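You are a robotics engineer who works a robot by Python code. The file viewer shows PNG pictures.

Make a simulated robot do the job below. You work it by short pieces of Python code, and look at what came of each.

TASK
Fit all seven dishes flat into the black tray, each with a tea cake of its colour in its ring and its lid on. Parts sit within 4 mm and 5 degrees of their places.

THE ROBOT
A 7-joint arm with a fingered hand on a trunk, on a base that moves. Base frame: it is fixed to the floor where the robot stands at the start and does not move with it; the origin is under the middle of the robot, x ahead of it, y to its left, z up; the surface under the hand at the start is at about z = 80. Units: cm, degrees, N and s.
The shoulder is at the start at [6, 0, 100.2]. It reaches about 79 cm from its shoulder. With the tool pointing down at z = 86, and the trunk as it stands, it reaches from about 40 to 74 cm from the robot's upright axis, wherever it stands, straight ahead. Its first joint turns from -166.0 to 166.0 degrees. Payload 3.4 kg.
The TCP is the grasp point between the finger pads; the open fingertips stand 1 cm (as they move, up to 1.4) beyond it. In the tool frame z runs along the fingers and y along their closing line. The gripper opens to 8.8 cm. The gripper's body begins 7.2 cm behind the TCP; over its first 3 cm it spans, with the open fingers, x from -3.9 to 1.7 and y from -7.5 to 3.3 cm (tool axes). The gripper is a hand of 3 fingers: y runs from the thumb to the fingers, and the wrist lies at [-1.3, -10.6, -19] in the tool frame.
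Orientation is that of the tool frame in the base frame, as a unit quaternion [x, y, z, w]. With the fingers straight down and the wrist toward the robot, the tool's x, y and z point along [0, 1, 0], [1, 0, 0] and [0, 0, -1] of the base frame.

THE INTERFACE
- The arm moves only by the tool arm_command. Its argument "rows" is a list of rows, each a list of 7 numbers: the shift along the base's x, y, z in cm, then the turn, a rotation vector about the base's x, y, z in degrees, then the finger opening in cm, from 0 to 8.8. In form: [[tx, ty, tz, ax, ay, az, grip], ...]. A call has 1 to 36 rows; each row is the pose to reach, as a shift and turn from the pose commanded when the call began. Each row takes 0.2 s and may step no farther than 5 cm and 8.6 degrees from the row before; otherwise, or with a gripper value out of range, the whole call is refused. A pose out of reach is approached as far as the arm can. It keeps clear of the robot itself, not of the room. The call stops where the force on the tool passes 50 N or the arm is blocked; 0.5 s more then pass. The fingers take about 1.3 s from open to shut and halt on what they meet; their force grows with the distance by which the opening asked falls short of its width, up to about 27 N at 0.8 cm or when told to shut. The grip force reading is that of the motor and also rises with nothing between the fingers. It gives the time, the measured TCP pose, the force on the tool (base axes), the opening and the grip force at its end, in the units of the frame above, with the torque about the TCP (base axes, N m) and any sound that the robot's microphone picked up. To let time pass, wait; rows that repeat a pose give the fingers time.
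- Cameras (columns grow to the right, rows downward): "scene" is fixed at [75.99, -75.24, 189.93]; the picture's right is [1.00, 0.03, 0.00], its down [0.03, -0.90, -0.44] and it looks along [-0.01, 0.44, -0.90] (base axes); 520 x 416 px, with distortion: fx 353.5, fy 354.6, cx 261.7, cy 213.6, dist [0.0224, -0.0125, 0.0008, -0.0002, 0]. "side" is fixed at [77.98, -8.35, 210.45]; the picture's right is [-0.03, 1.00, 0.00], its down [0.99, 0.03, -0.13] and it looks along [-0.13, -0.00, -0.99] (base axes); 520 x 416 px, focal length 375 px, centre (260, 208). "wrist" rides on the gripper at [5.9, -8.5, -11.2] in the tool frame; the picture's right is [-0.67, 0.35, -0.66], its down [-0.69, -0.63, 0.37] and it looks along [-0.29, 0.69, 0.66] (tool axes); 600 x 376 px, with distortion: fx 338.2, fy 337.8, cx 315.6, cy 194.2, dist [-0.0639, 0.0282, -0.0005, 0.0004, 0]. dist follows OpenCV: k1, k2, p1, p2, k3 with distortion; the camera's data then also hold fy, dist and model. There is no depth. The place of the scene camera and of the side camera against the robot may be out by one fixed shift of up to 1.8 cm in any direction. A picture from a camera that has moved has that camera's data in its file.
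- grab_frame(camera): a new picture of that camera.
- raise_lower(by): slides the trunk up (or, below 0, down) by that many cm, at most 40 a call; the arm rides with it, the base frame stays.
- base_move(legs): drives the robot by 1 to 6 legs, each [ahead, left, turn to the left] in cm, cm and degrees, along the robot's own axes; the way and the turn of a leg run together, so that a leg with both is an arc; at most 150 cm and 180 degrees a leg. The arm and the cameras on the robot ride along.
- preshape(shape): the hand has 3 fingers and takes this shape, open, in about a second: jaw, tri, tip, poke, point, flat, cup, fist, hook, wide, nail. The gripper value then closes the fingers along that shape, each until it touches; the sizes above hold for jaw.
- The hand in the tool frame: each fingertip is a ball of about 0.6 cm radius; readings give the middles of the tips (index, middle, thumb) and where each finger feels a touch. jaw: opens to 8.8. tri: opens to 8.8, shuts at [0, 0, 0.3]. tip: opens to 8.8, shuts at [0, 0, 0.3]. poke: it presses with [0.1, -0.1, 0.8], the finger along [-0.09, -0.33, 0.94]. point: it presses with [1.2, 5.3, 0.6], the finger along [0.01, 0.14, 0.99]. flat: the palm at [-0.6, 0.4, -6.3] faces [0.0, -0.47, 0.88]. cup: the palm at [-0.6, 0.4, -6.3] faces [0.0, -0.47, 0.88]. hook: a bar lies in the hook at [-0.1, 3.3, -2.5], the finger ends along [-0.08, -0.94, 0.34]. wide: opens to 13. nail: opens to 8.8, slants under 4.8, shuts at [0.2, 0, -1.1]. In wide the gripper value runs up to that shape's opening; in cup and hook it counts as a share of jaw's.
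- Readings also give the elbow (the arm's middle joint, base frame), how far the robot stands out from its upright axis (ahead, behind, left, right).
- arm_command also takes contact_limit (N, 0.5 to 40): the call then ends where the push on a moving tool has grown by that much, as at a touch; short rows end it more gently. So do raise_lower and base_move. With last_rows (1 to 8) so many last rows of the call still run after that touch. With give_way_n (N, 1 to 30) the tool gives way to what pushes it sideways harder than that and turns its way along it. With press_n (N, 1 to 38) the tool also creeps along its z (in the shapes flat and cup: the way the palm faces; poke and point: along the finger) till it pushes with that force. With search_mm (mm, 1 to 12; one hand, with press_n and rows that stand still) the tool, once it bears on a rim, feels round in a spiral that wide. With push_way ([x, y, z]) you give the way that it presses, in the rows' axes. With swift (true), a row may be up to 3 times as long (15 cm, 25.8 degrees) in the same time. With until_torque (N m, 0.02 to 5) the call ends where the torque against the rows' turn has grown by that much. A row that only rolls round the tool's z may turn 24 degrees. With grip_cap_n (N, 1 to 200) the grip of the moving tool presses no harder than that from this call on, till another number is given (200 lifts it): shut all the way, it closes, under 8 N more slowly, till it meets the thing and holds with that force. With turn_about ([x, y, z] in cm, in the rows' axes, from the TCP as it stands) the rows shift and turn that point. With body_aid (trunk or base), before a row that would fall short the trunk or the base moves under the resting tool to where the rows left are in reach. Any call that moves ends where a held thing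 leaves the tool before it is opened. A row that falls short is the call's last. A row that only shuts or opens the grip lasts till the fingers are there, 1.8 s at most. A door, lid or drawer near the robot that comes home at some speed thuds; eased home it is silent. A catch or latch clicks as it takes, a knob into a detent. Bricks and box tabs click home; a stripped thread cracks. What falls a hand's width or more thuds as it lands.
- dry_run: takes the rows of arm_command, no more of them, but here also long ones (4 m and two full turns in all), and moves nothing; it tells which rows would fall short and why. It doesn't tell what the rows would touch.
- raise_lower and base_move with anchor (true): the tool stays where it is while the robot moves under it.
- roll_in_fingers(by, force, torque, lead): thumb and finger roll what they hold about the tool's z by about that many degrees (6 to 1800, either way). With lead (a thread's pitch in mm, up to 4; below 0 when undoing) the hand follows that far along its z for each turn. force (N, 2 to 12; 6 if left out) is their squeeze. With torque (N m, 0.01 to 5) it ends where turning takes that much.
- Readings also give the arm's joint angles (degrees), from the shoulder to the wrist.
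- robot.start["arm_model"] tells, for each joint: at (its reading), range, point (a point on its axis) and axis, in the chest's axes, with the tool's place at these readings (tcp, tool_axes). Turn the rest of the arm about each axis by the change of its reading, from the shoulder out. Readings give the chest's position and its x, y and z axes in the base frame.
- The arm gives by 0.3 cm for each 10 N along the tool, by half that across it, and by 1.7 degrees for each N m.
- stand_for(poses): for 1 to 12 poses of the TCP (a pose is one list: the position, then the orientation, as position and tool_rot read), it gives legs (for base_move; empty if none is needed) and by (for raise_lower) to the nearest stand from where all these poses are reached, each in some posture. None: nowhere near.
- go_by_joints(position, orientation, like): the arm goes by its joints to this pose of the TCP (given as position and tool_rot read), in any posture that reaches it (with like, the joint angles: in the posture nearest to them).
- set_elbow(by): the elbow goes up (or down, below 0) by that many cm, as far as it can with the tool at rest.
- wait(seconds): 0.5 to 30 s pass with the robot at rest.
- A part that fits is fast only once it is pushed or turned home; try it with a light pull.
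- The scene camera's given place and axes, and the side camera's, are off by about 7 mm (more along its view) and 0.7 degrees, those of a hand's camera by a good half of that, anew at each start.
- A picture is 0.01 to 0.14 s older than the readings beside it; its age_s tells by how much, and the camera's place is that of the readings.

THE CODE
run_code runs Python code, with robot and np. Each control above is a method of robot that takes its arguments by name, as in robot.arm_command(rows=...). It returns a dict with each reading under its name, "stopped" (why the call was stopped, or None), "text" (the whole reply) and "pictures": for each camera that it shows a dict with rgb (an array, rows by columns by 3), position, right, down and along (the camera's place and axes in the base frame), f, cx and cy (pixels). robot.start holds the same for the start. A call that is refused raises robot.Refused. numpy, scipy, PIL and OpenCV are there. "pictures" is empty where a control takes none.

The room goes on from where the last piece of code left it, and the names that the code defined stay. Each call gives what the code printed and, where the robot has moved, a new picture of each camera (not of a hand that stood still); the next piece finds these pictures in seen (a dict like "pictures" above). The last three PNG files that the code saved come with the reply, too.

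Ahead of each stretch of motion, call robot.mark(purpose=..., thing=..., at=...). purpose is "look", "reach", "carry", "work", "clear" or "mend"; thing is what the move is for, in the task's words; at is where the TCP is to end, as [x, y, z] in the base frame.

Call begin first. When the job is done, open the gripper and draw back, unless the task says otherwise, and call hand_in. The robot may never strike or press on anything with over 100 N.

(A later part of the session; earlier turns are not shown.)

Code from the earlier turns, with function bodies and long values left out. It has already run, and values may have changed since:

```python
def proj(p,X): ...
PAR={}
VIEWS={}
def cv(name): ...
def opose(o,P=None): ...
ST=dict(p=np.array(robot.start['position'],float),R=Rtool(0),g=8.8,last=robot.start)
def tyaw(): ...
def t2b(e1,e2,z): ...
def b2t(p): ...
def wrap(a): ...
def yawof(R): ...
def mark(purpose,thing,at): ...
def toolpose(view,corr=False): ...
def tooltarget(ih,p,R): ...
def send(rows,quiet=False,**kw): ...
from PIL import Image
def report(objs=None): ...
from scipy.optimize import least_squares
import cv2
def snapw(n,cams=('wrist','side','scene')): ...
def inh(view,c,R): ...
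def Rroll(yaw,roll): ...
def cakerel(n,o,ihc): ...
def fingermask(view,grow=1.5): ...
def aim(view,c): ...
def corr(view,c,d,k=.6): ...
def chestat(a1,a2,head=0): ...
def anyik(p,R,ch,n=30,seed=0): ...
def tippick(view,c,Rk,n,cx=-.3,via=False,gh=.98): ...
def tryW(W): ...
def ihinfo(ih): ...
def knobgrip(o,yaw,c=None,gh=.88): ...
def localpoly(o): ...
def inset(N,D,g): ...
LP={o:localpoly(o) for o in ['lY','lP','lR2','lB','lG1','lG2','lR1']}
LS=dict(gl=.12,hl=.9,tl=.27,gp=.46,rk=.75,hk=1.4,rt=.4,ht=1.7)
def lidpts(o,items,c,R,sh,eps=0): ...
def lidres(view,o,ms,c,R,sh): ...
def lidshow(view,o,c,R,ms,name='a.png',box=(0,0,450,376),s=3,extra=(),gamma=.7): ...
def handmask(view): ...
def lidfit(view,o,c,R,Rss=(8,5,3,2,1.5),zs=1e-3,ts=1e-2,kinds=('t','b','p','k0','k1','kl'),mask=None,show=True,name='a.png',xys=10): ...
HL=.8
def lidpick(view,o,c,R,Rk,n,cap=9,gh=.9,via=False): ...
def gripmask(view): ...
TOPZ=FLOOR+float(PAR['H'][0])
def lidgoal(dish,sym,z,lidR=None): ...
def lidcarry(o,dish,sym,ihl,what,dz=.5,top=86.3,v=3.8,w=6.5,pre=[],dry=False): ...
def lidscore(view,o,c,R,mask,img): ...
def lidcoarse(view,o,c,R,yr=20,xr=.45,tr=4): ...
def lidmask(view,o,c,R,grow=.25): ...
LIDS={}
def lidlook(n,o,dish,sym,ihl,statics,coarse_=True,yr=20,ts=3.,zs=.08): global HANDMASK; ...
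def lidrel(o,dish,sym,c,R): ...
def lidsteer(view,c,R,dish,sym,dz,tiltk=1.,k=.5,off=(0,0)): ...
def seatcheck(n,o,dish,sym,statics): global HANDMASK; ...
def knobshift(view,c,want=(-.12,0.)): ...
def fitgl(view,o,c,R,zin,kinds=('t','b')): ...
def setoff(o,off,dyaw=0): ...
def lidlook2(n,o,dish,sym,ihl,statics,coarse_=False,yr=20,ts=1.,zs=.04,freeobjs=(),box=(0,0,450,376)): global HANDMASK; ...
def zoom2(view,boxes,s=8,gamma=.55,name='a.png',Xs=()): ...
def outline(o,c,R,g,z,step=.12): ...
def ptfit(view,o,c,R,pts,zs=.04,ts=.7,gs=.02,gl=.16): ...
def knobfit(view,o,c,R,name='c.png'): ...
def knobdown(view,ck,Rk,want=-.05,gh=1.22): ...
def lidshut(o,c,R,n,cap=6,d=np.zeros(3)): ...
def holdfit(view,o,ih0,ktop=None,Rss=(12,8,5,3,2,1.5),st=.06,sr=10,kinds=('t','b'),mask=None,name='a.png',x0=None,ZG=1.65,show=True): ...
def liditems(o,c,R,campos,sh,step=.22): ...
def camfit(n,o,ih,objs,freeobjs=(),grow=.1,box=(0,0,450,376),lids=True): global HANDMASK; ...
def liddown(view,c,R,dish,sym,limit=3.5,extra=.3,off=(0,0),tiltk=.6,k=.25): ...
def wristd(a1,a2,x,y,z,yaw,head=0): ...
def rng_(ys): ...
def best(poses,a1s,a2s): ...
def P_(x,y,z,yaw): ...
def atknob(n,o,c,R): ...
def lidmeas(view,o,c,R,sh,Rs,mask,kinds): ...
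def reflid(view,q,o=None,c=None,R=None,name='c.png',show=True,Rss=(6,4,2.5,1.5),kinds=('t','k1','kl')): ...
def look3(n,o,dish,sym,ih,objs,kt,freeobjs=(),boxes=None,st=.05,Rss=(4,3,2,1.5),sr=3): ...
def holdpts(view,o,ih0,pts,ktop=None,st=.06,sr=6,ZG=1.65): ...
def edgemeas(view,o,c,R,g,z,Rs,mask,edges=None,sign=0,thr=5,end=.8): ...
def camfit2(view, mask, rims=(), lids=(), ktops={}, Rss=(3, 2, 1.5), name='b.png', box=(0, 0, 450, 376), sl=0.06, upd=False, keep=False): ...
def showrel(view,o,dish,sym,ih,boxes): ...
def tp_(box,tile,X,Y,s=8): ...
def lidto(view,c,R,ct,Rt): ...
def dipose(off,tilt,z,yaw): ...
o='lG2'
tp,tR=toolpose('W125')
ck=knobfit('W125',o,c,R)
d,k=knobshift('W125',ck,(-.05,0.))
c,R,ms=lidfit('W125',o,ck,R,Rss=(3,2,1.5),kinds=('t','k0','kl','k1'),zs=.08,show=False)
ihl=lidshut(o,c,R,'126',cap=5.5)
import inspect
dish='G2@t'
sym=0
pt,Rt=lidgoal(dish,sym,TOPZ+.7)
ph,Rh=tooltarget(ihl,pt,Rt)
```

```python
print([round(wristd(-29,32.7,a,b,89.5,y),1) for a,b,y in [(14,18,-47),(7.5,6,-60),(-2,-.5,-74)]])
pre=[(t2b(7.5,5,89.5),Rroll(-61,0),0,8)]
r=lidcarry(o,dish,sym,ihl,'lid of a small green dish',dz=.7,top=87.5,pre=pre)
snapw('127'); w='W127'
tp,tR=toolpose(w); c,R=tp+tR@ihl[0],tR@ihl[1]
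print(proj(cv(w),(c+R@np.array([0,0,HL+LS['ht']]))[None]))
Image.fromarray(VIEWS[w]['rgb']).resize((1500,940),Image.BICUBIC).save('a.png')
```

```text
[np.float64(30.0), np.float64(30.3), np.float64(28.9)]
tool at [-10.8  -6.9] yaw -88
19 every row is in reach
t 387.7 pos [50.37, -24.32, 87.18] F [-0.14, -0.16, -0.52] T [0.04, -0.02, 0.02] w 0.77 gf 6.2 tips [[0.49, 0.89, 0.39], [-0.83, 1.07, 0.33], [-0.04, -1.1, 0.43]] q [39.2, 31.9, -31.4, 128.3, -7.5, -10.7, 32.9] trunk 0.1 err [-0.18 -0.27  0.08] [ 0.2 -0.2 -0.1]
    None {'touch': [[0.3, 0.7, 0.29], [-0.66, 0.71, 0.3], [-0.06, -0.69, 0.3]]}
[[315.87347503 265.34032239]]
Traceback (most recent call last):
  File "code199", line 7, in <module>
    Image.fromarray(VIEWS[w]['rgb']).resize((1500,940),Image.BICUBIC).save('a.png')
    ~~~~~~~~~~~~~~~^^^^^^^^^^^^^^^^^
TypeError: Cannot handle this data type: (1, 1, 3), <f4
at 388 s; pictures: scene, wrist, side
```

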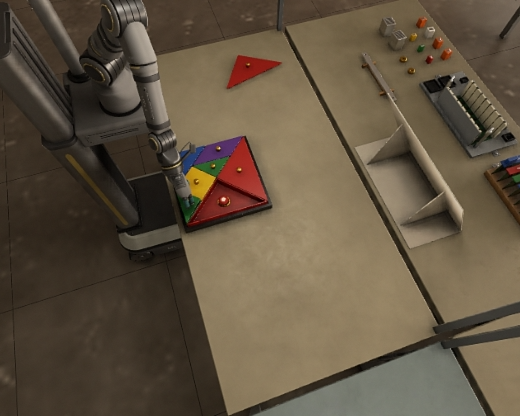

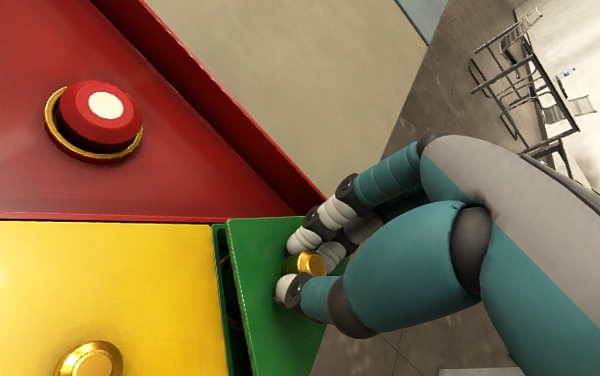

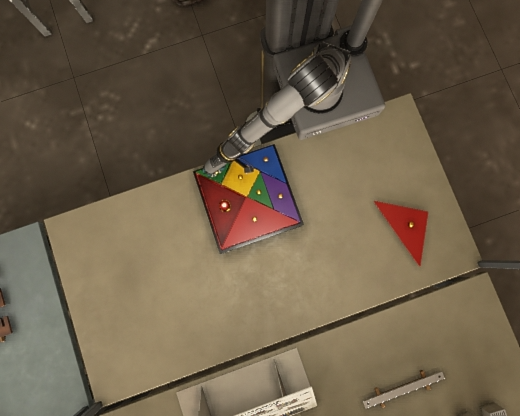

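```python
tp,tR=toolpose(w); c,R=tp+tR@ihl[0],tR@ihl[1]
BX=[(200,200,280,270),(270,200,350,270),(205,306,285,376),(280,245,360,315)]
zoom2(w,BX,name='a.png')
showrel(w,o,dish,sym,ihl,BX)
```

```text
lid - dish: base [-0.17 -0.25] plug above rim 0.64 yaw -0.11 corners dz [0.65 0.65 0.61]
at 388 s; pictures: a.png, c.png
```

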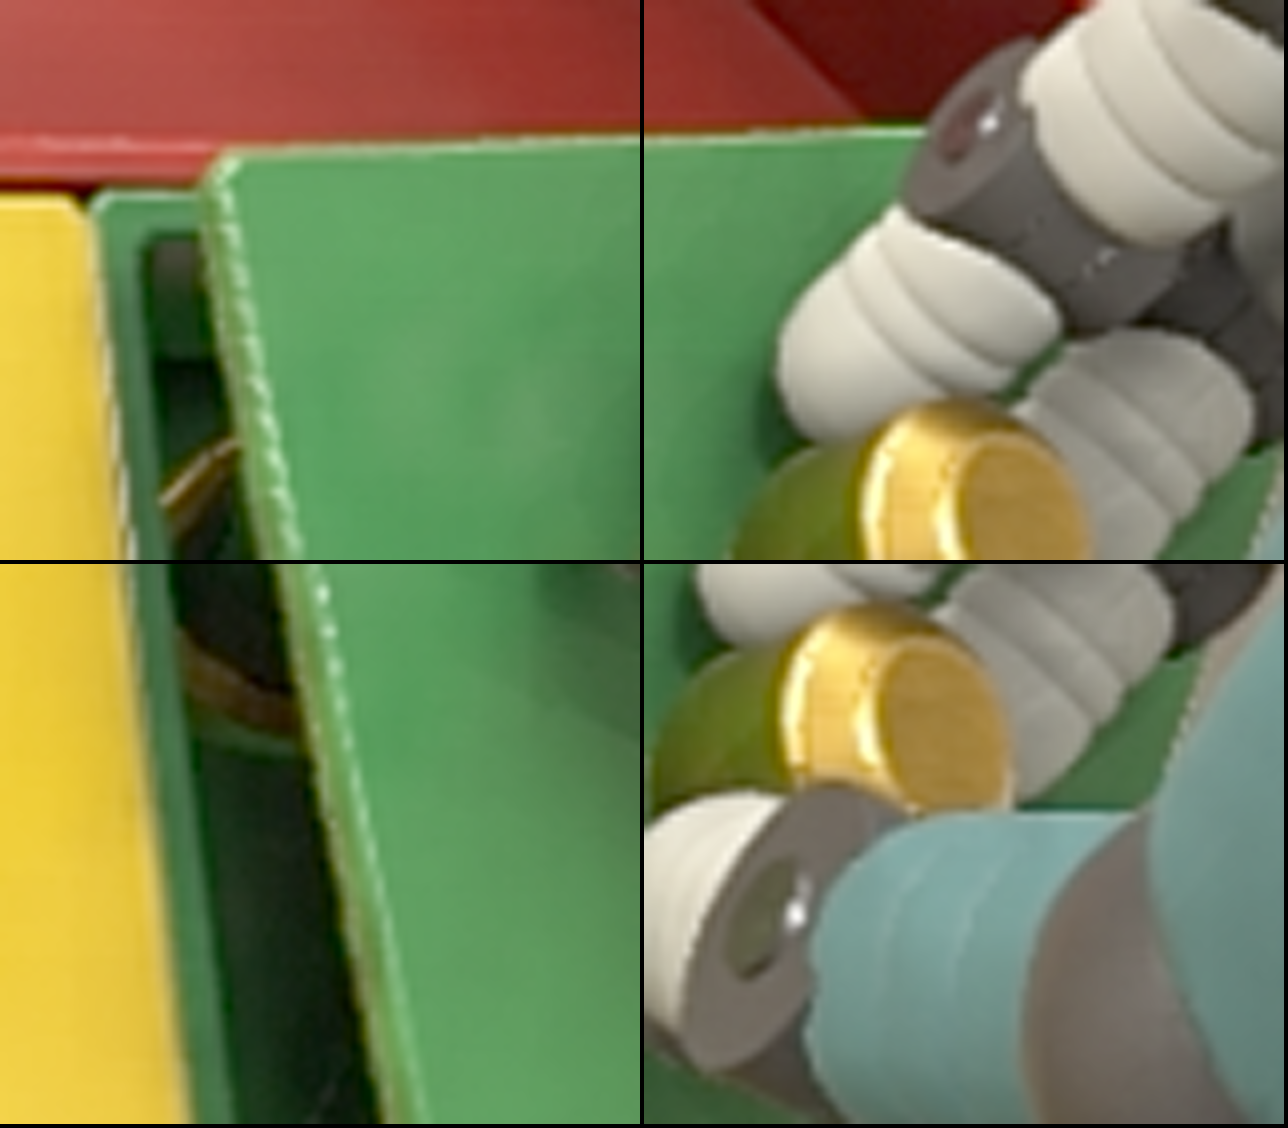

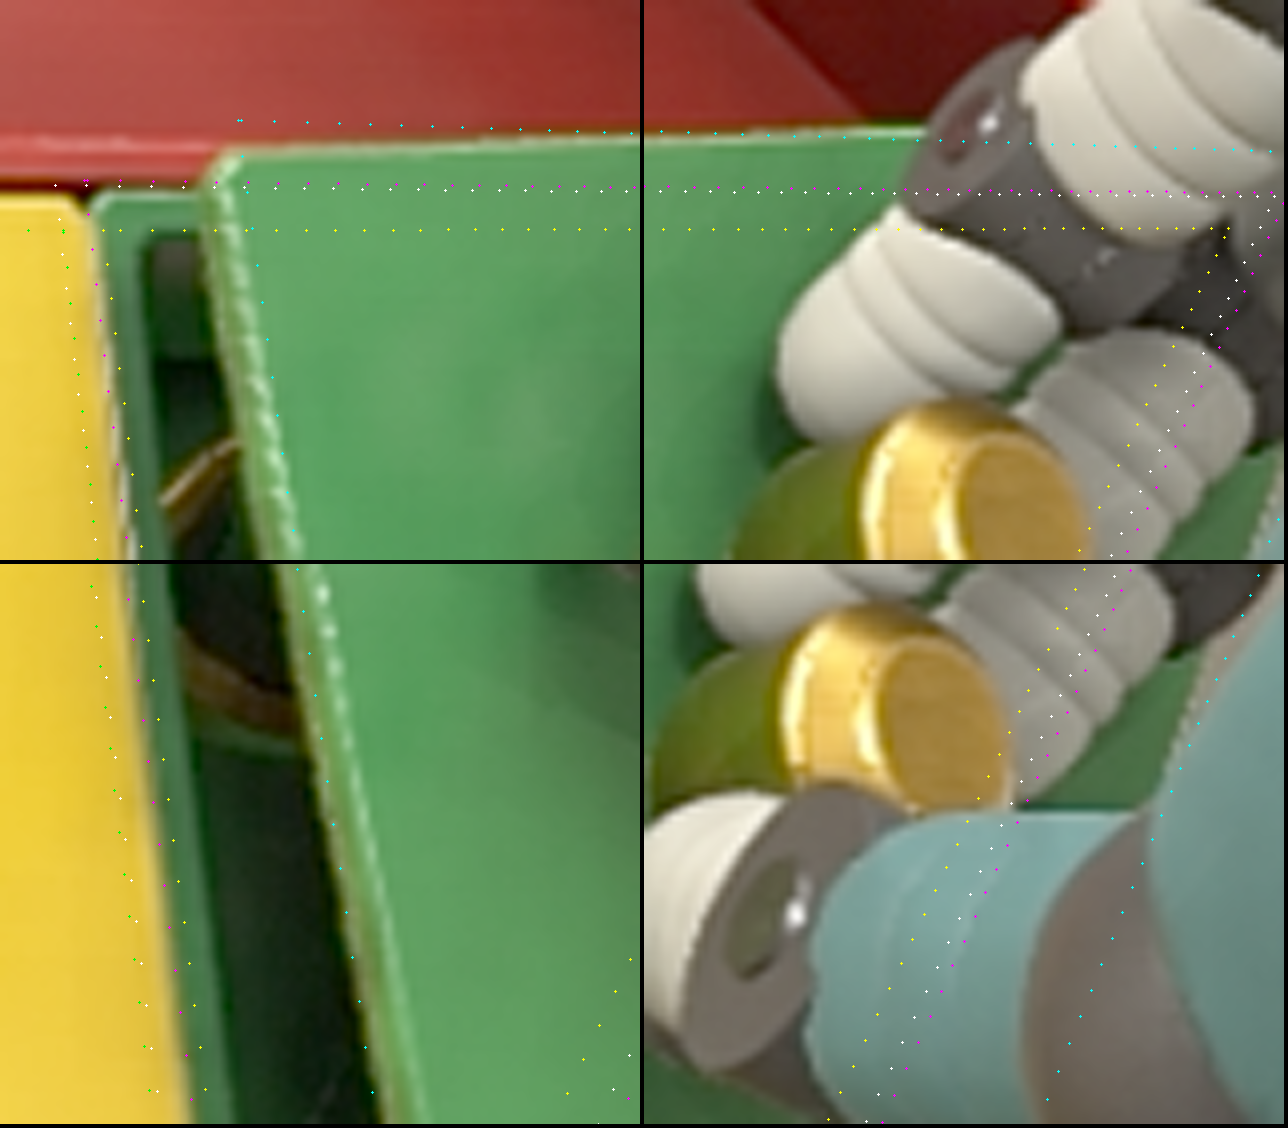

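```python
kt=np.array(tp_(BX,3,945,727)); print(kt)
N,D=LP[o]; print(N,D)
c,R=holdfit(w,o,ihl,ktop=kt,Rss=(8,5,3,2,1.5),kinds=('t',),name='a.png')
ih1=inh(w,c,R)
pts=[tp_(BX,0,260,156),tp_(BX,0,620,140),tp_(BX,1,900,130),tp_(BX,0,235,215),tp_(BX,0,288,500),tp_(BX,2,327,610),tp_(BX,2,380,880),tp_(BX,2,420,1100),tp_(BX,3,1228,600),tp_(BX,3,1178,750)]
c2,R2=holdpts(w,o,ihl,pts,kt)
ih2=inh(w,c2,R2)
BX2=[(200,200,280,270),(270,200,350,270),(205,306,285,376),(285,306,365,376)]
showrel(w,o,dish,sym,ih2,BX2)
```

```text
[317.125 264.875]
[[ 7.07106781e-01  7.07106781e-01]
 [-1.00000000e+00 -3.35156016e-17]
 [ 7.07106781e-01 -7.07106781e-01]] [2.88861655 2.88861655 2.88861655]
shift [ 0.02 -0.05 -0.13] turn(tool) [-1.8 -3.6  0.1] sd [0.01 0.04 0.04 1.87 0.7  0.6 ] lean [2.4 2.8] med 0.73 in tool [-0.25  0.14  1.82] 39
res [-2.7 -0.5  0.4  1.6  1.2  0.2 -0.3 -0.2 -0.2  0.1] [0, 2, 2, 0, 0, 0, 0, 0, 1, 1] knob [0.2 0.2] shift [-0.05  0.05 -0.01] turn [ 0.6  0.3 -2.3] lean [-0.2 -1. ] in tool [-0.21  0.17  1.95] sd [0.01 0.03 0.04 0.48 0.37 0.3 ]
Traceback (most recent call last):
  File "code201", line 9, in <module>
    showrel(w,o,dish,sym,ih2,BX2)
    ~~~~~~~^^^^^^^^^^^^^^^^^^^^^^
  File "code186", line 9, in showrel
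    tp,tR=toolpose(view,True); c,R=tp+tR@ih[0],tR@ih[1]; lidrel(o,dish,sym,c,R); pd,Rd=lidgoal(dish,sym,TOPZ); ps,Rs_=lidgoal(dish,sym,TOPZ-.55)
                                                         ~~~~~~^^^^^^^^^^^^^^^^
  File "code132", line 41, in lidrel
    pt,Rt=lidgoal(dish,sym,TOPZ); N,D=LP[o]; V=inset(N,D,LS['gp']); X=c+np.c_[V,np.zeros(len(V))]@R.T; X0=pt+np.c_[V,np.zeros(len(V))]@Rt.T
          ~~~~~~~^^^^^^^^^^^^^^^
  File "code130", line 4, in lidgoal
    p,R=opose(dish); return np.r_[p[:2],z],Rz(sym)@R
        ~~~~~^^^^^^
TypeError: 'numpy.ndarray' object is not callable
at 388 s; pictures: a.png
```

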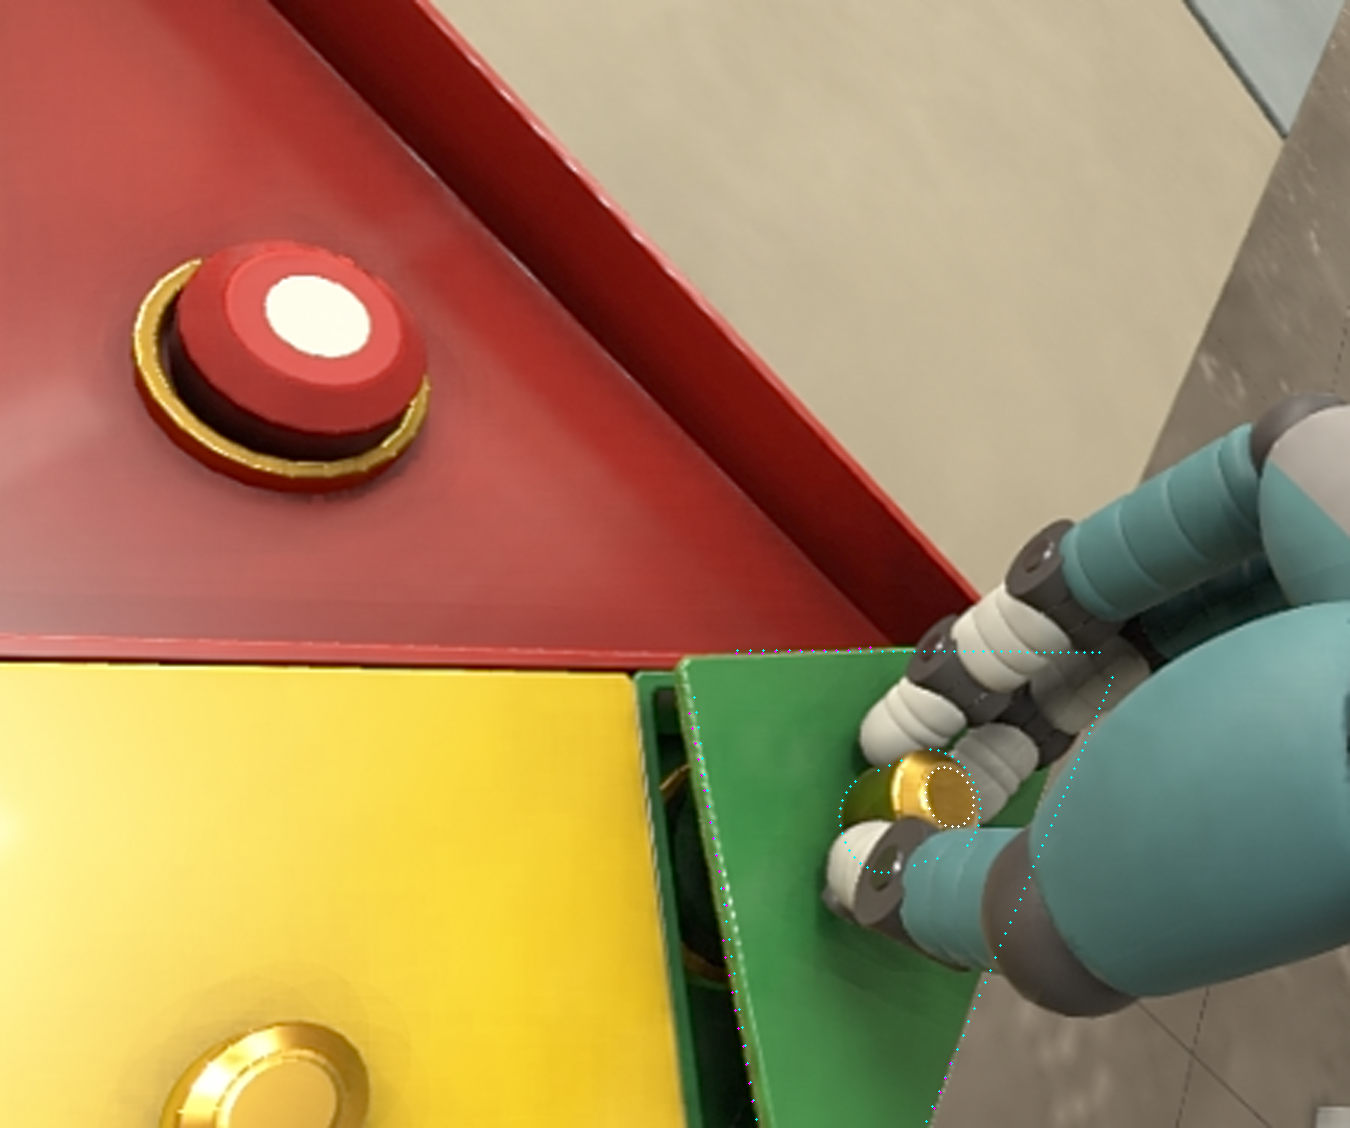

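```python
import linecache
src=''.join(linecache.cache['code5'][2]); i=src.index('def R2(a):'); L=src[i:].splitlines()
blk=[L[0]]
for l in L[1:]:
    if l.startswith(' '): blk.append(l)
    else: break
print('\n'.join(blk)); exec('\n'.join(blk),globals())
print(b2t(ST['p'][:2]))
pts=[tp_(BX,0,260,156)+(2,),tp_(BX,0,440,147)+(2,),tp_(BX,0,620,140)+(2,),tp_(BX,1,900,130)+(2,),tp_(BX,0,235,215)+(0,),tp_(BX,0,288,500)+(0,),tp_(BX,2,327,610)+(0,),tp_(BX,2,380,880)+(0,),tp_(BX,2,420,1100)+(0,),tp_(BX,3,1228,600)+(1,),tp_(BX,3,1178,750)+(1,)]
c,R=holdpts(w,o,ihl,pts,kt)
ih2=inh(w,c,R)
c,R=holdfit(w,o,ih2,ktop=kt,Rss=(3,2,1.5),kinds=('t',),name='a.png',sr=3)
ih2=inh(w,c,R)
showrel(w,o,dish,sym,ih2,BX2)
```

```text
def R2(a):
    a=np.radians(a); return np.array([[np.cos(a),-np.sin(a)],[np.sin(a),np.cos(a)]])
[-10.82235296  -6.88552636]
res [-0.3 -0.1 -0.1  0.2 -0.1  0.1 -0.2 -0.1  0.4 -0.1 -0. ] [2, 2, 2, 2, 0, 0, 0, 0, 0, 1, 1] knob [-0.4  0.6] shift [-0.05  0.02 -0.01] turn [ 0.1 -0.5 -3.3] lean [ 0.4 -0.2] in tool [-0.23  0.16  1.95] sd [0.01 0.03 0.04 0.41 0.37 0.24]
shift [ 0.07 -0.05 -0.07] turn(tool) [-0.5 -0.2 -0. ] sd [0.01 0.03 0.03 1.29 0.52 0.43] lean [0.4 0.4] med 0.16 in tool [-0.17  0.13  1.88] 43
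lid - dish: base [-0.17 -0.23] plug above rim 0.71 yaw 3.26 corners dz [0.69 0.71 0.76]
at 388 s; pictures: a.png, c.png
```

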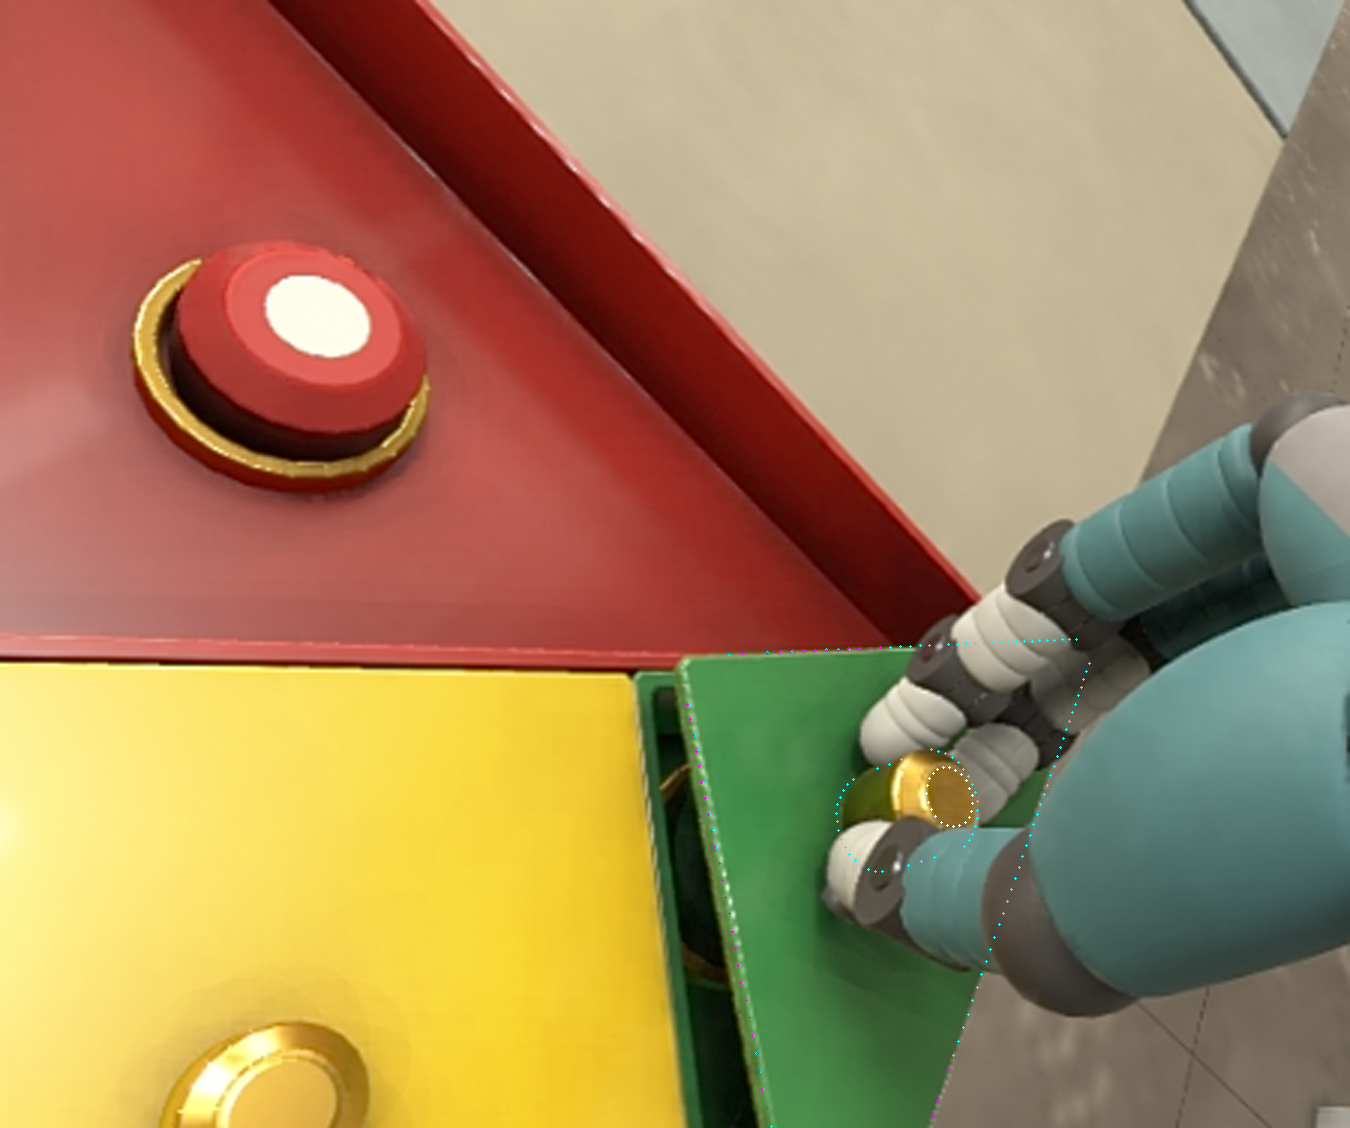

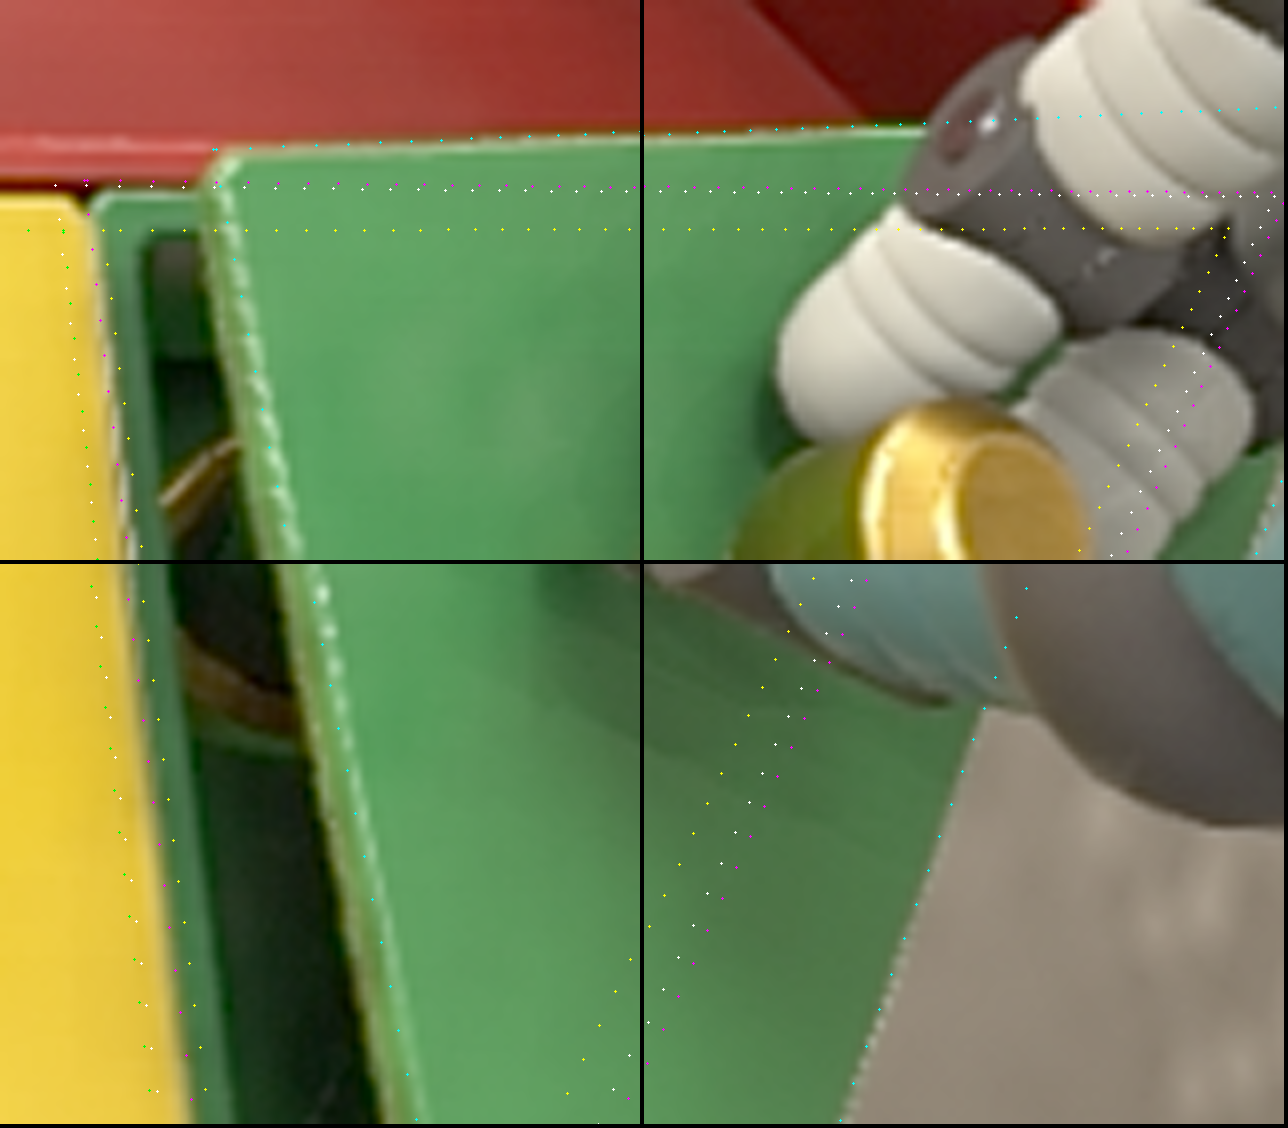

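```python
print({k:PAR[k].round(2) for k in ['G2@t','R1@t','Y@t']})
c,R=camfit('127',o,ih2,['R1@t','G2@t'])
showrel(w,o,dish,sym,ih2,[(180,200,260,270),(0,190,80,260),(190,306,270,376),(50,320,130,376)])
```

```text
{'G2@t': array([ 50.44, -24.25,  21.22]), 'R1@t': array([ 61.09, -21.46, 111.38]), 'Y@t': array([  51.56,  -16.26, -113.58])}
Traceback (most recent call last):
  File "code204", line 2, in <module>
    c,R=camfit('127',o,ih2,['R1@t','G2@t'])
        ~~~~~~^^^^^^^^^^^^^^^^^^^^^^^^^^^^^
  File "code161", line 14, in camfit
    for q,(cq,Rq) in LIDS.items(): m|=lidmask(w,q,cq,Rq,.05)
                                      ~~~~~~~^^^^^^^^^^^^^^^
  File "code132", line 23, in lidmask
    cv2.fillConvexPoly(m,cv2.convexHull(proj(v,X[ang<1.05]).astype(np.int32)),1)
    ~~~~~~~~~~~~~~~~~~^^^^^^^^^^^^^^^^^^^^^^^^^^^^^^^^^^^^^^^^^^^^^^^^^^^^^^^^^^
cv2.error: OpenCV(4.12.0) /io/opencv/modules/imgproc/src/drawing.cpp:2404: error: (-215:Assertion failed) points.checkVector(2, CV_32S) >= 0 in function 'fillConvexPoly'
at 388 s; pictures: none, as the robot has not moved
```

```python
_lidmask=lidmask
def lidmask(view,o,c,R,grow):
    try: return _lidmask(view,o,c,R,grow)
    except cv2.error: return np.zeros_like(gripmask(view))
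c,R=camfit('127',o,ih2,['R1@t','G2@t'])
showrel(w,o,dish,sym,ih2,[(180,200,260,270),(0,190,80,260),(190,306,270,376),(50,306,130,376)])
```

```text
n 96 median|r| 0.079 rms 0.095
R1@t off [-0.05 -0.1 ] |0.11| yaw 0.3
v [-0.07 -0.08 -0.1  -0.04  0.04  0.15]
lid - dish: base [-0.07 -0.13] plug above rim 0.76 yaw 3.40 corners dz [0.73 0.77 0.81]
at 388 s; pictures: b.png, c.png
```

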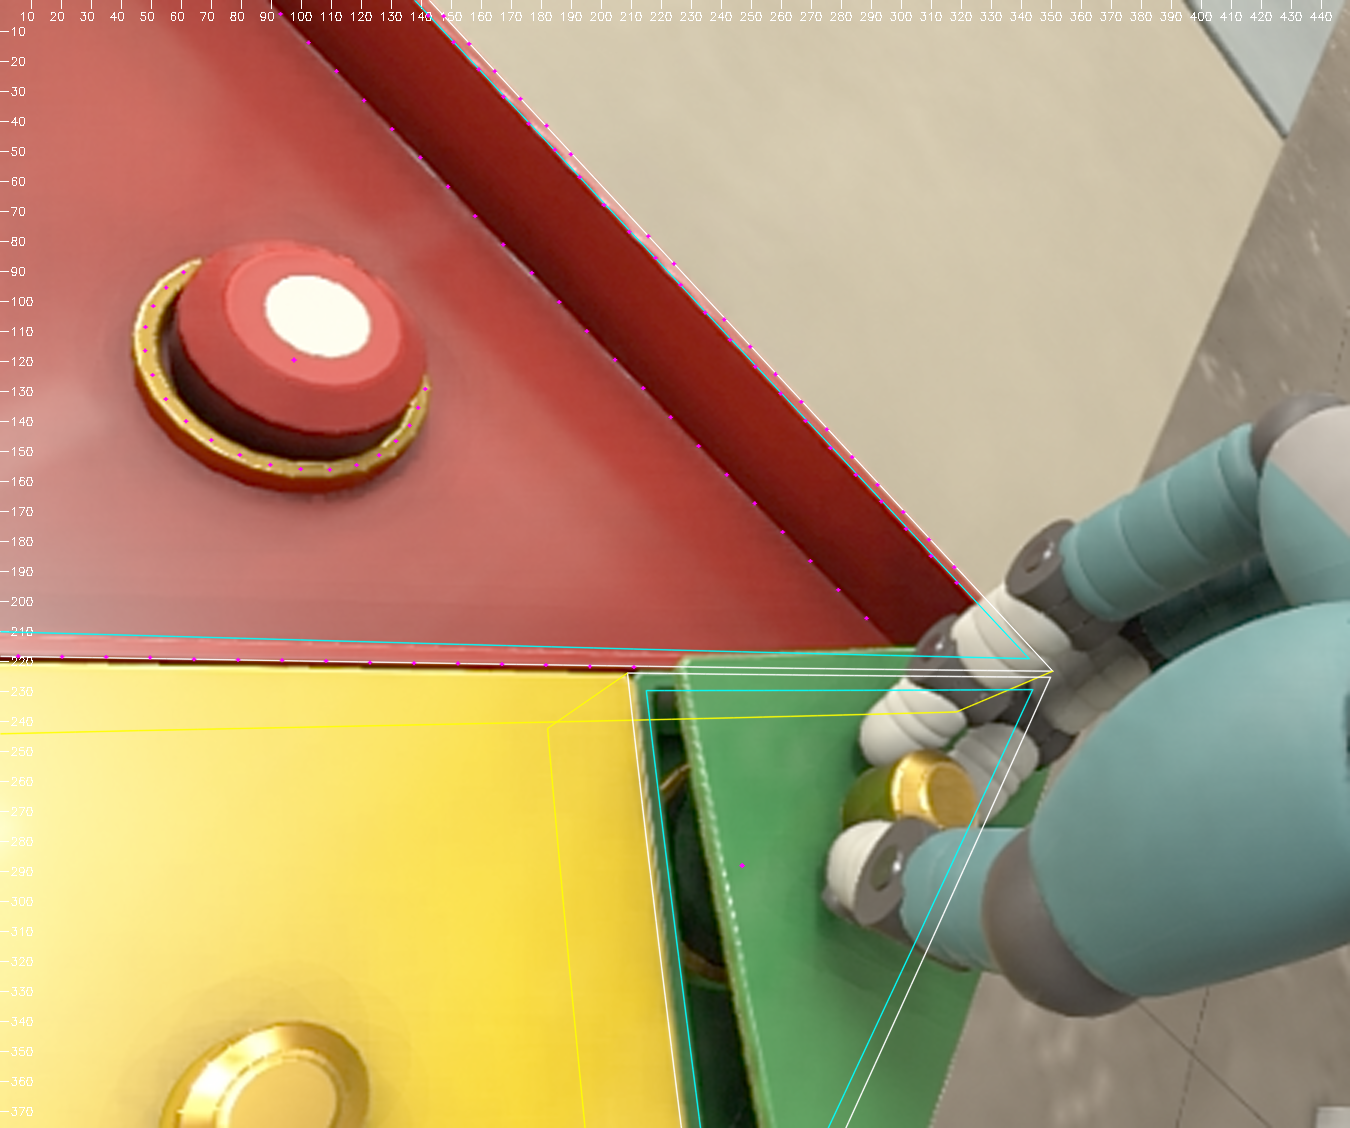

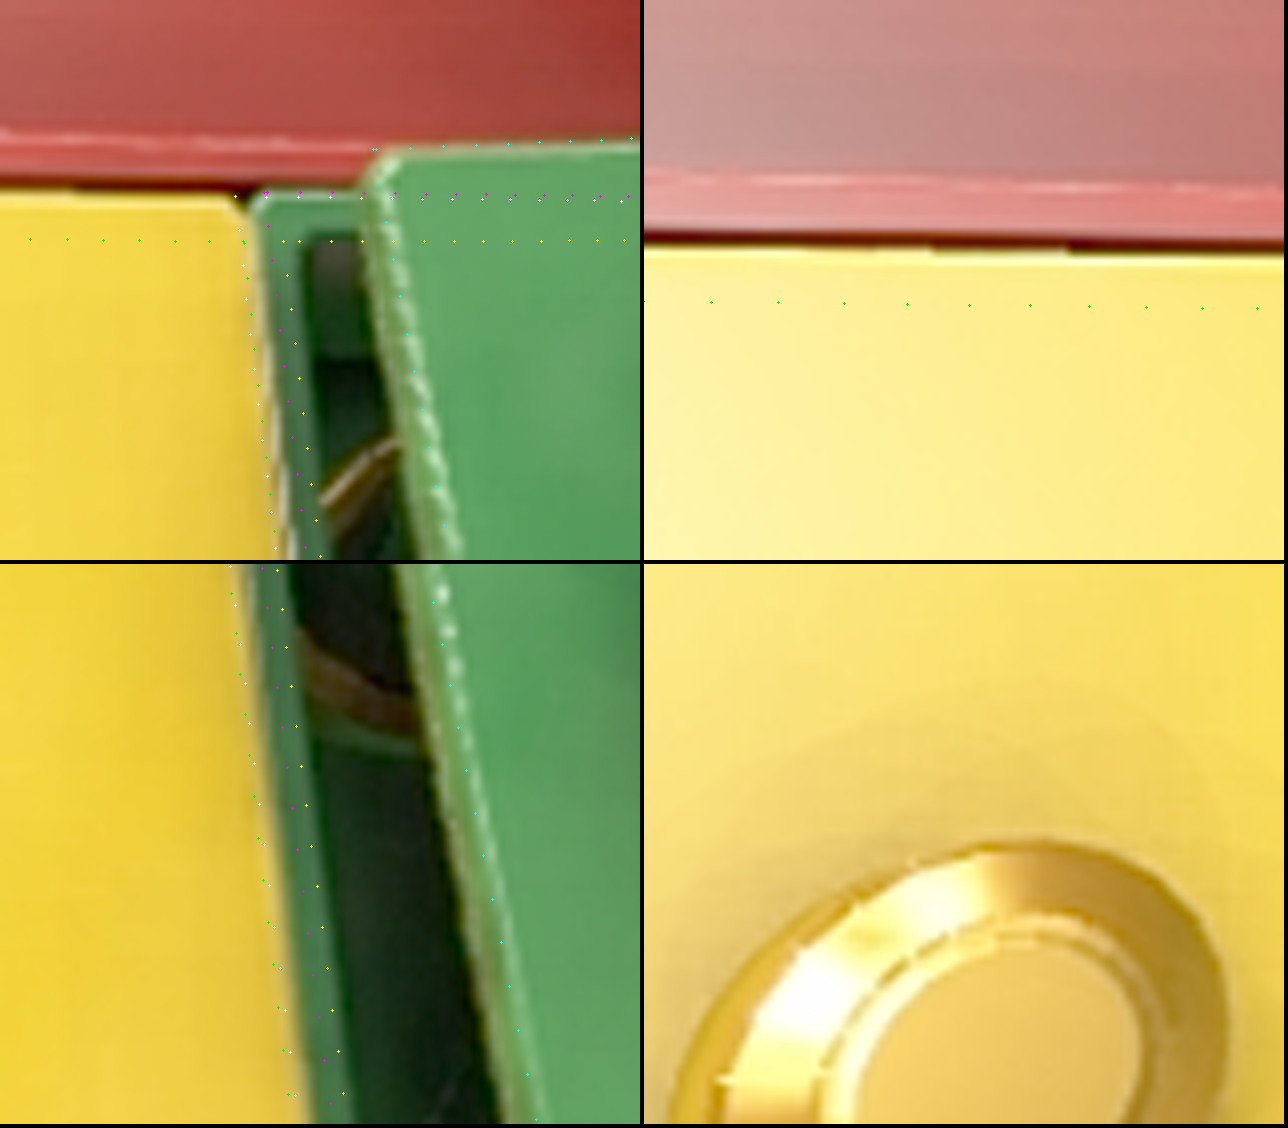

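```python
BX3=[(180,200,260,270),(0,190,80,260),(190,306,270,376),(50,306,130,376)]
v=cv(w)
def backz(v,px,z):
    px=np.array(px,float)
    f=lambda x: proj(v,np.array([[x[0],x[1],z]]))[0]-px
    return least_squares(f,ST['p'][:2]+[2,2]).x
def edged(dish,P,sym=0):
    p,Rr=opose(dish); N,D=LP['l'+dish.split('@')[0]]
    q=Rr[:2,:2].T@(np.array(P)-p[:2]); return (D-N@q).round(3)
for nm,t in [('in left',(0,303,270)),('in left',(0,320,480)),('in left',(2,305,680)),('in left',(2,330,880)),('in left',(2,353,1090)),('in top',(0,340,235)),('out top',(0,310,191))]:
    print(nm,edged('G2@t',backz(v,tp_(BX3,*t),TOPZ)))
for nm,t in [('Y top',(0,100,193)),('Y top',(1,700,250)),('Y top',(1,1200,257)),('Y right',(0,255,260)),('Y right',(0,295,530)),('Y right',(2,272,740)),('Y right',(2,308,1090))]:
    P=backz(v,tp_(BX3,*t),TOPZ+.25); print(nm,edged('Y@t',P),b2t(P).round(2))
print(LP['lY'],LS, PAR['tw'],PAR['g'],PAR['a'])
```

```text
in left [0.442 6.3   0.511]
in left [0.392 5.481 1.719]
in left [0.42  3.623 4.318]
in left [0.417 2.915 5.323]
in left [0.393 2.216 6.335]
in top [0.7   6.264 0.303]
out top [0.544 6.561 0.039]
Y top [0.014 8.998 9.857 0.873] [-6.43 -6.34]
Y top [-0.017  2.947  9.888  6.924] [-2.15 -2.05]
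Y top [-0.011  4.58   9.882  5.292] [-3.31 -3.21]
Y right [0.394 9.847 9.478 0.024] [-7.3  -6.67]
Y right [ 1.901  9.893  7.97  -0.022] [-8.4  -5.65]
Y right [4.449e+00 9.868e+00 5.422e+00 3.000e-03] [-10.2   -3.84]
Y right [6.109 9.821 3.763 0.05 ] [-11.34  -2.64]
(array([[ 1.01956097e-15,  1.00000000e+00],
       [-1.00000000e+00, -4.63436804e-16],
       [-1.01956097e-15, -1.00000000e+00],
       [ 1.00000000e+00,  4.63436804e-16]]), array([4.93566505, 4.93566505, 4.93566505, 4.93566505])) {'gl': 0.13, 'hl': 0.8, 'tl': 0.25, 'gp': 0.45, 'rk': 0.74, 'hk': 1.45, 'rt': 0.4, 'ht': 1.7} [0.27427641] [0.06782605] [27.89625367]
at 388 s; pictures: none, as the robot has not moved
```

```python
e1=t2b(1,0,0)[:2]-t2b(0,0,0)[:2]; e2=t2b(0,1,0)[:2]-t2b(0,0,0)[:2]
PAR['G2@t'][:2]+=-0.02*e1-0.078*e2
pY,RY=opose('Y@t'); cY=np.r_[pY[:2]+.007*e1-.177*e2,LIDS['lY'][0][2]]; LIDS['lY']=(cY,LIDS['lY'][1])
report(['G2@t'])
tp,tR=toolpose(w,True); c,R=tp+tR@ih2[0],tR@ih2[1]; lidrel(o,dish,sym,c,R)
pd,Rd=lidgoal(dish,sym,TOPZ); ap=Rd[:,0]; ax=np.cross([0,0,1],ap)
err=np.array(ST['last']['position'])-ST['p']; print(err)
rows=[]
for (off,tl,z) in [(.3,2.5,.55),(.33,4,.3),(.33,4,.02)]:
    ct,Rt=dipose(off,tl,z,0); s,rv=lidto(w,c,R,ct,Rt); rows.append(list(s+.4*err)+list(rv)+[0])
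rows.append(rows[-1])
print(np.round(rows,2))
mark('carry','lid of a small green dish',ST['p']+np.array(rows[-1][:3])+[0,0,-.6])
r=send(rows,contact_limit=3)
snapw('128'); w='W128'
BX=[(190,200,270,270),(270,200,350,270),(195,306,275,376),(280,306,360,376)]
zoom2(w,BX,name='a.png')
```

```text
G2@t off [ 0.03 -0.15] |0.15| yaw 0.1
lid - dish: base [-0.08 -0.05] plug above rim 0.76 yaw 3.40 corners dz [0.73 0.77 0.81]
[-0.177 -0.27   0.079]
[[-0.2  -0.15 -0.19 -0.59  1.86 -3.4   0.  ]
 [-0.19 -0.15 -0.44 -1.17  3.24 -3.4   0.  ]
 [-0.19 -0.15 -0.72 -1.17  3.24 -3.4   0.  ]
 [-0.19 -0.15 -0.72 -1.17  3.24 -3.4   0.  ]]
t 388.9 pos [50.32, -24.19, 86.62] F [-0.7, 0.1, 1.1] T [-0.03, -0.04, 0.02] w 0.82 gf 6.0 tips [[0.49, 0.89, 0.39], [-0.85, 0.95, 0.28], [-0.04, -1.1, 0.43]] q [29.6, 37.0, -38.5, 126.3, -0.7, -7.1, 33.3] trunk 0.1 err [-0.04  0.01  0.24] [0.3 0.2 0.1]
    None {'touch': [[0.27, 0.67, 0.36], [-0.64, 0.69, 0.31], [-0.09, -0.73, 0.27]]}
at 389 s; pictures: scene, wrist, side, a.png
```

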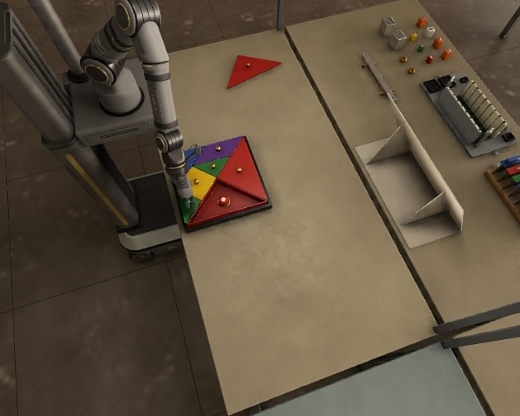

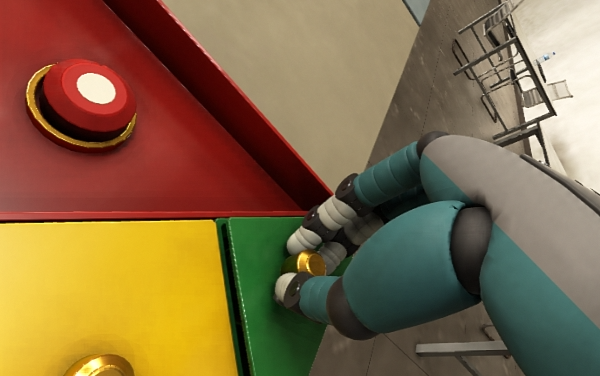

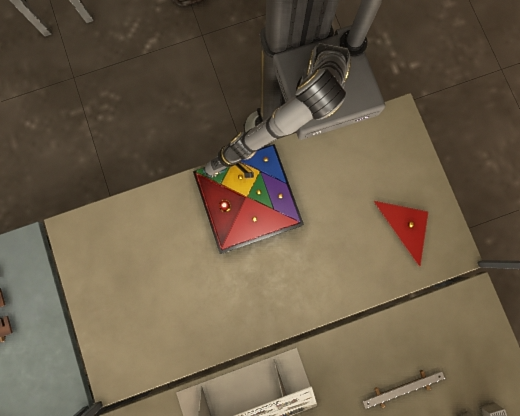

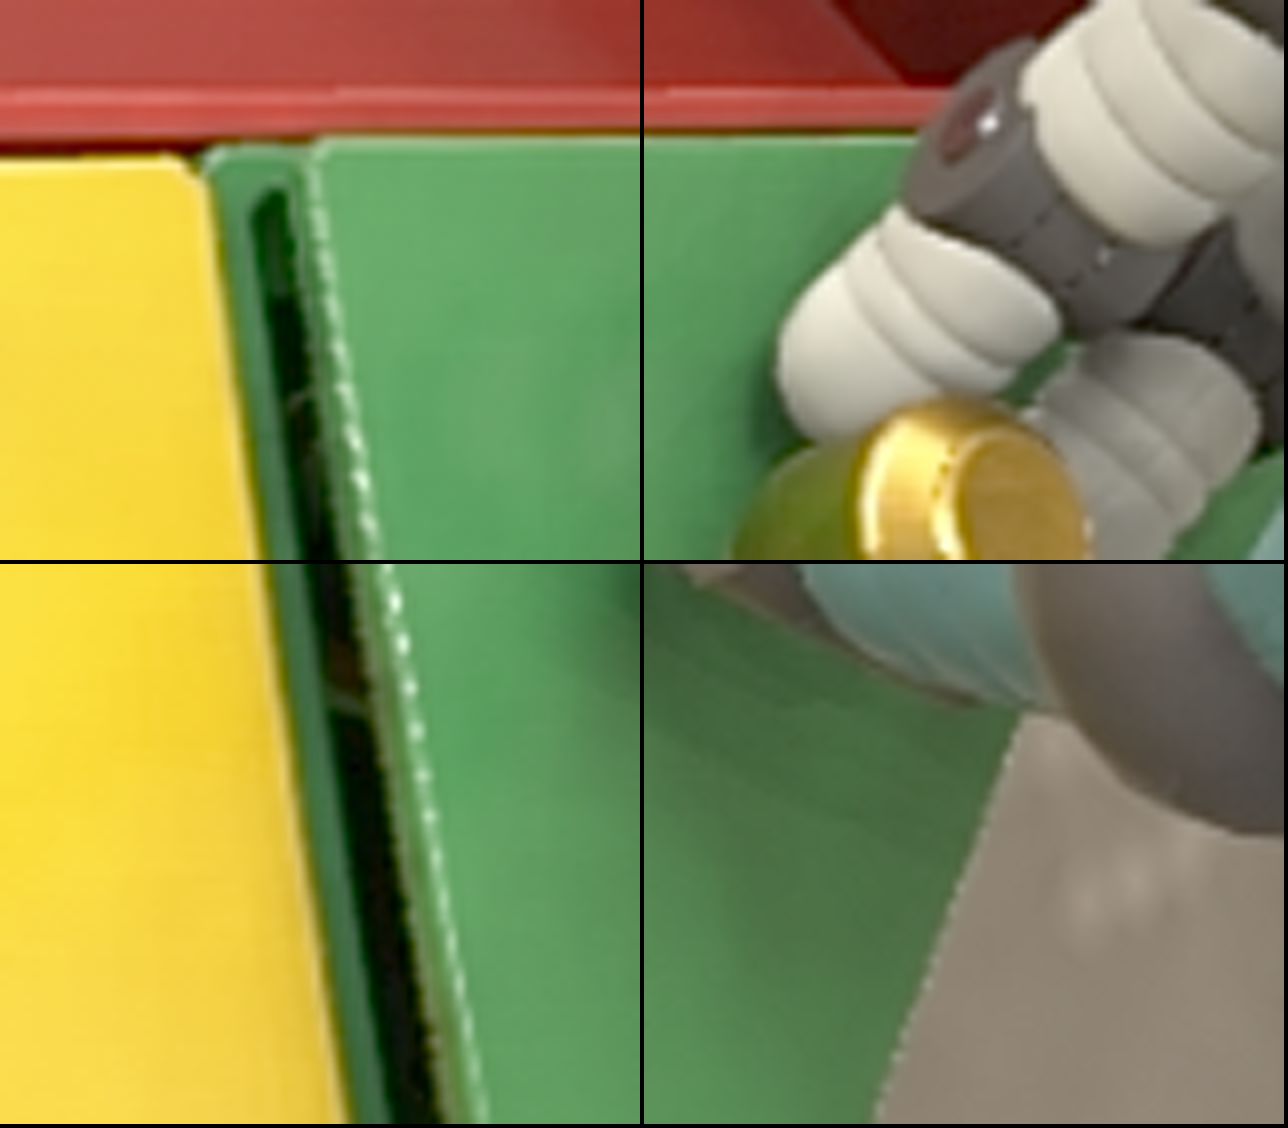

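```python
kt=np.array(tp_(BX,1,1022,522)); 
pts=[tp_(BX,0,350,143)+(2,),tp_(BX,0,620,143)+(2,),tp_(BX,1,890,144)+(2,),tp_(BX,0,320,215)+(0,),tp_(BX,0,362,480)+(0,),tp_(BX,2,397,615)+(0,),tp_(BX,2,438,880)+(0,),tp_(BX,2,482,1100)+(0,),tp_(BX,3,1015,735)+(1,),tp_(BX,3,885,1085)+(1,),tp_(BX,1,1268,505)+(1,)]
c,R=holdpts(w,o,ih2,pts,kt); ih3=inh(w,c,R)
c,R=camfit('128',o,ih3,['R1@t','G2@t'])
showrel(w,o,dish,sym,ih3,BX)
d=c-pd; print('along ap %.2f  across %.2f'%(d@ap,d@ax))
v=cv(w)
for nm,t in [('in left',(0,252,220)),('in left',(0,292,500)),('in left',(2,335,720)),('in left',(2,388,1100)),('in top',(0,275,190)),('out top',(0,255,147))]:
    print(nm,edged('G2@t',backz(v,tp_(BX,*t),TOPZ)))
```

```text
res [-0.4 -0.1  0.1 -0.3  0.  -0.2  0.6  0.   0.5 -0.2 -0.4] [2, 2, 2, 0, 0, 0, 0, 0, 1, 1, 1] knob [-0.3  0.6] shift [-0.02 -0.02  0.02] turn [2.3 0.6 2. ] lean [ 4.2 -0.9] in tool [-0.17  0.04  1.9 ] sd [0.01 0.02 0.03 0.4  0.35 0.27]
n 87 median|r| 0.079 rms 0.124
R1@t off [-0.05 -0.1 ] |0.11| yaw 0.3
v [ 0.02 -0.18 -0.11 -0.02  0.02  0.09]
lid - dish: base [-0.23 -0.08] plug above rim 0.01 yaw -1.72 corners dz [-0.21  0.4  -0.06]
along ap -0.24  across 0.01
in left [0.335 6.41  0.463]
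in left [0.323 5.35  1.973]
in left [0.35  3.515 4.541]
in left [0.307 2.267 6.349]
in top [0.503 6.405 0.301]
out top [0.419 6.636 0.058]
at 389 s; pictures: b.png, c.png
```

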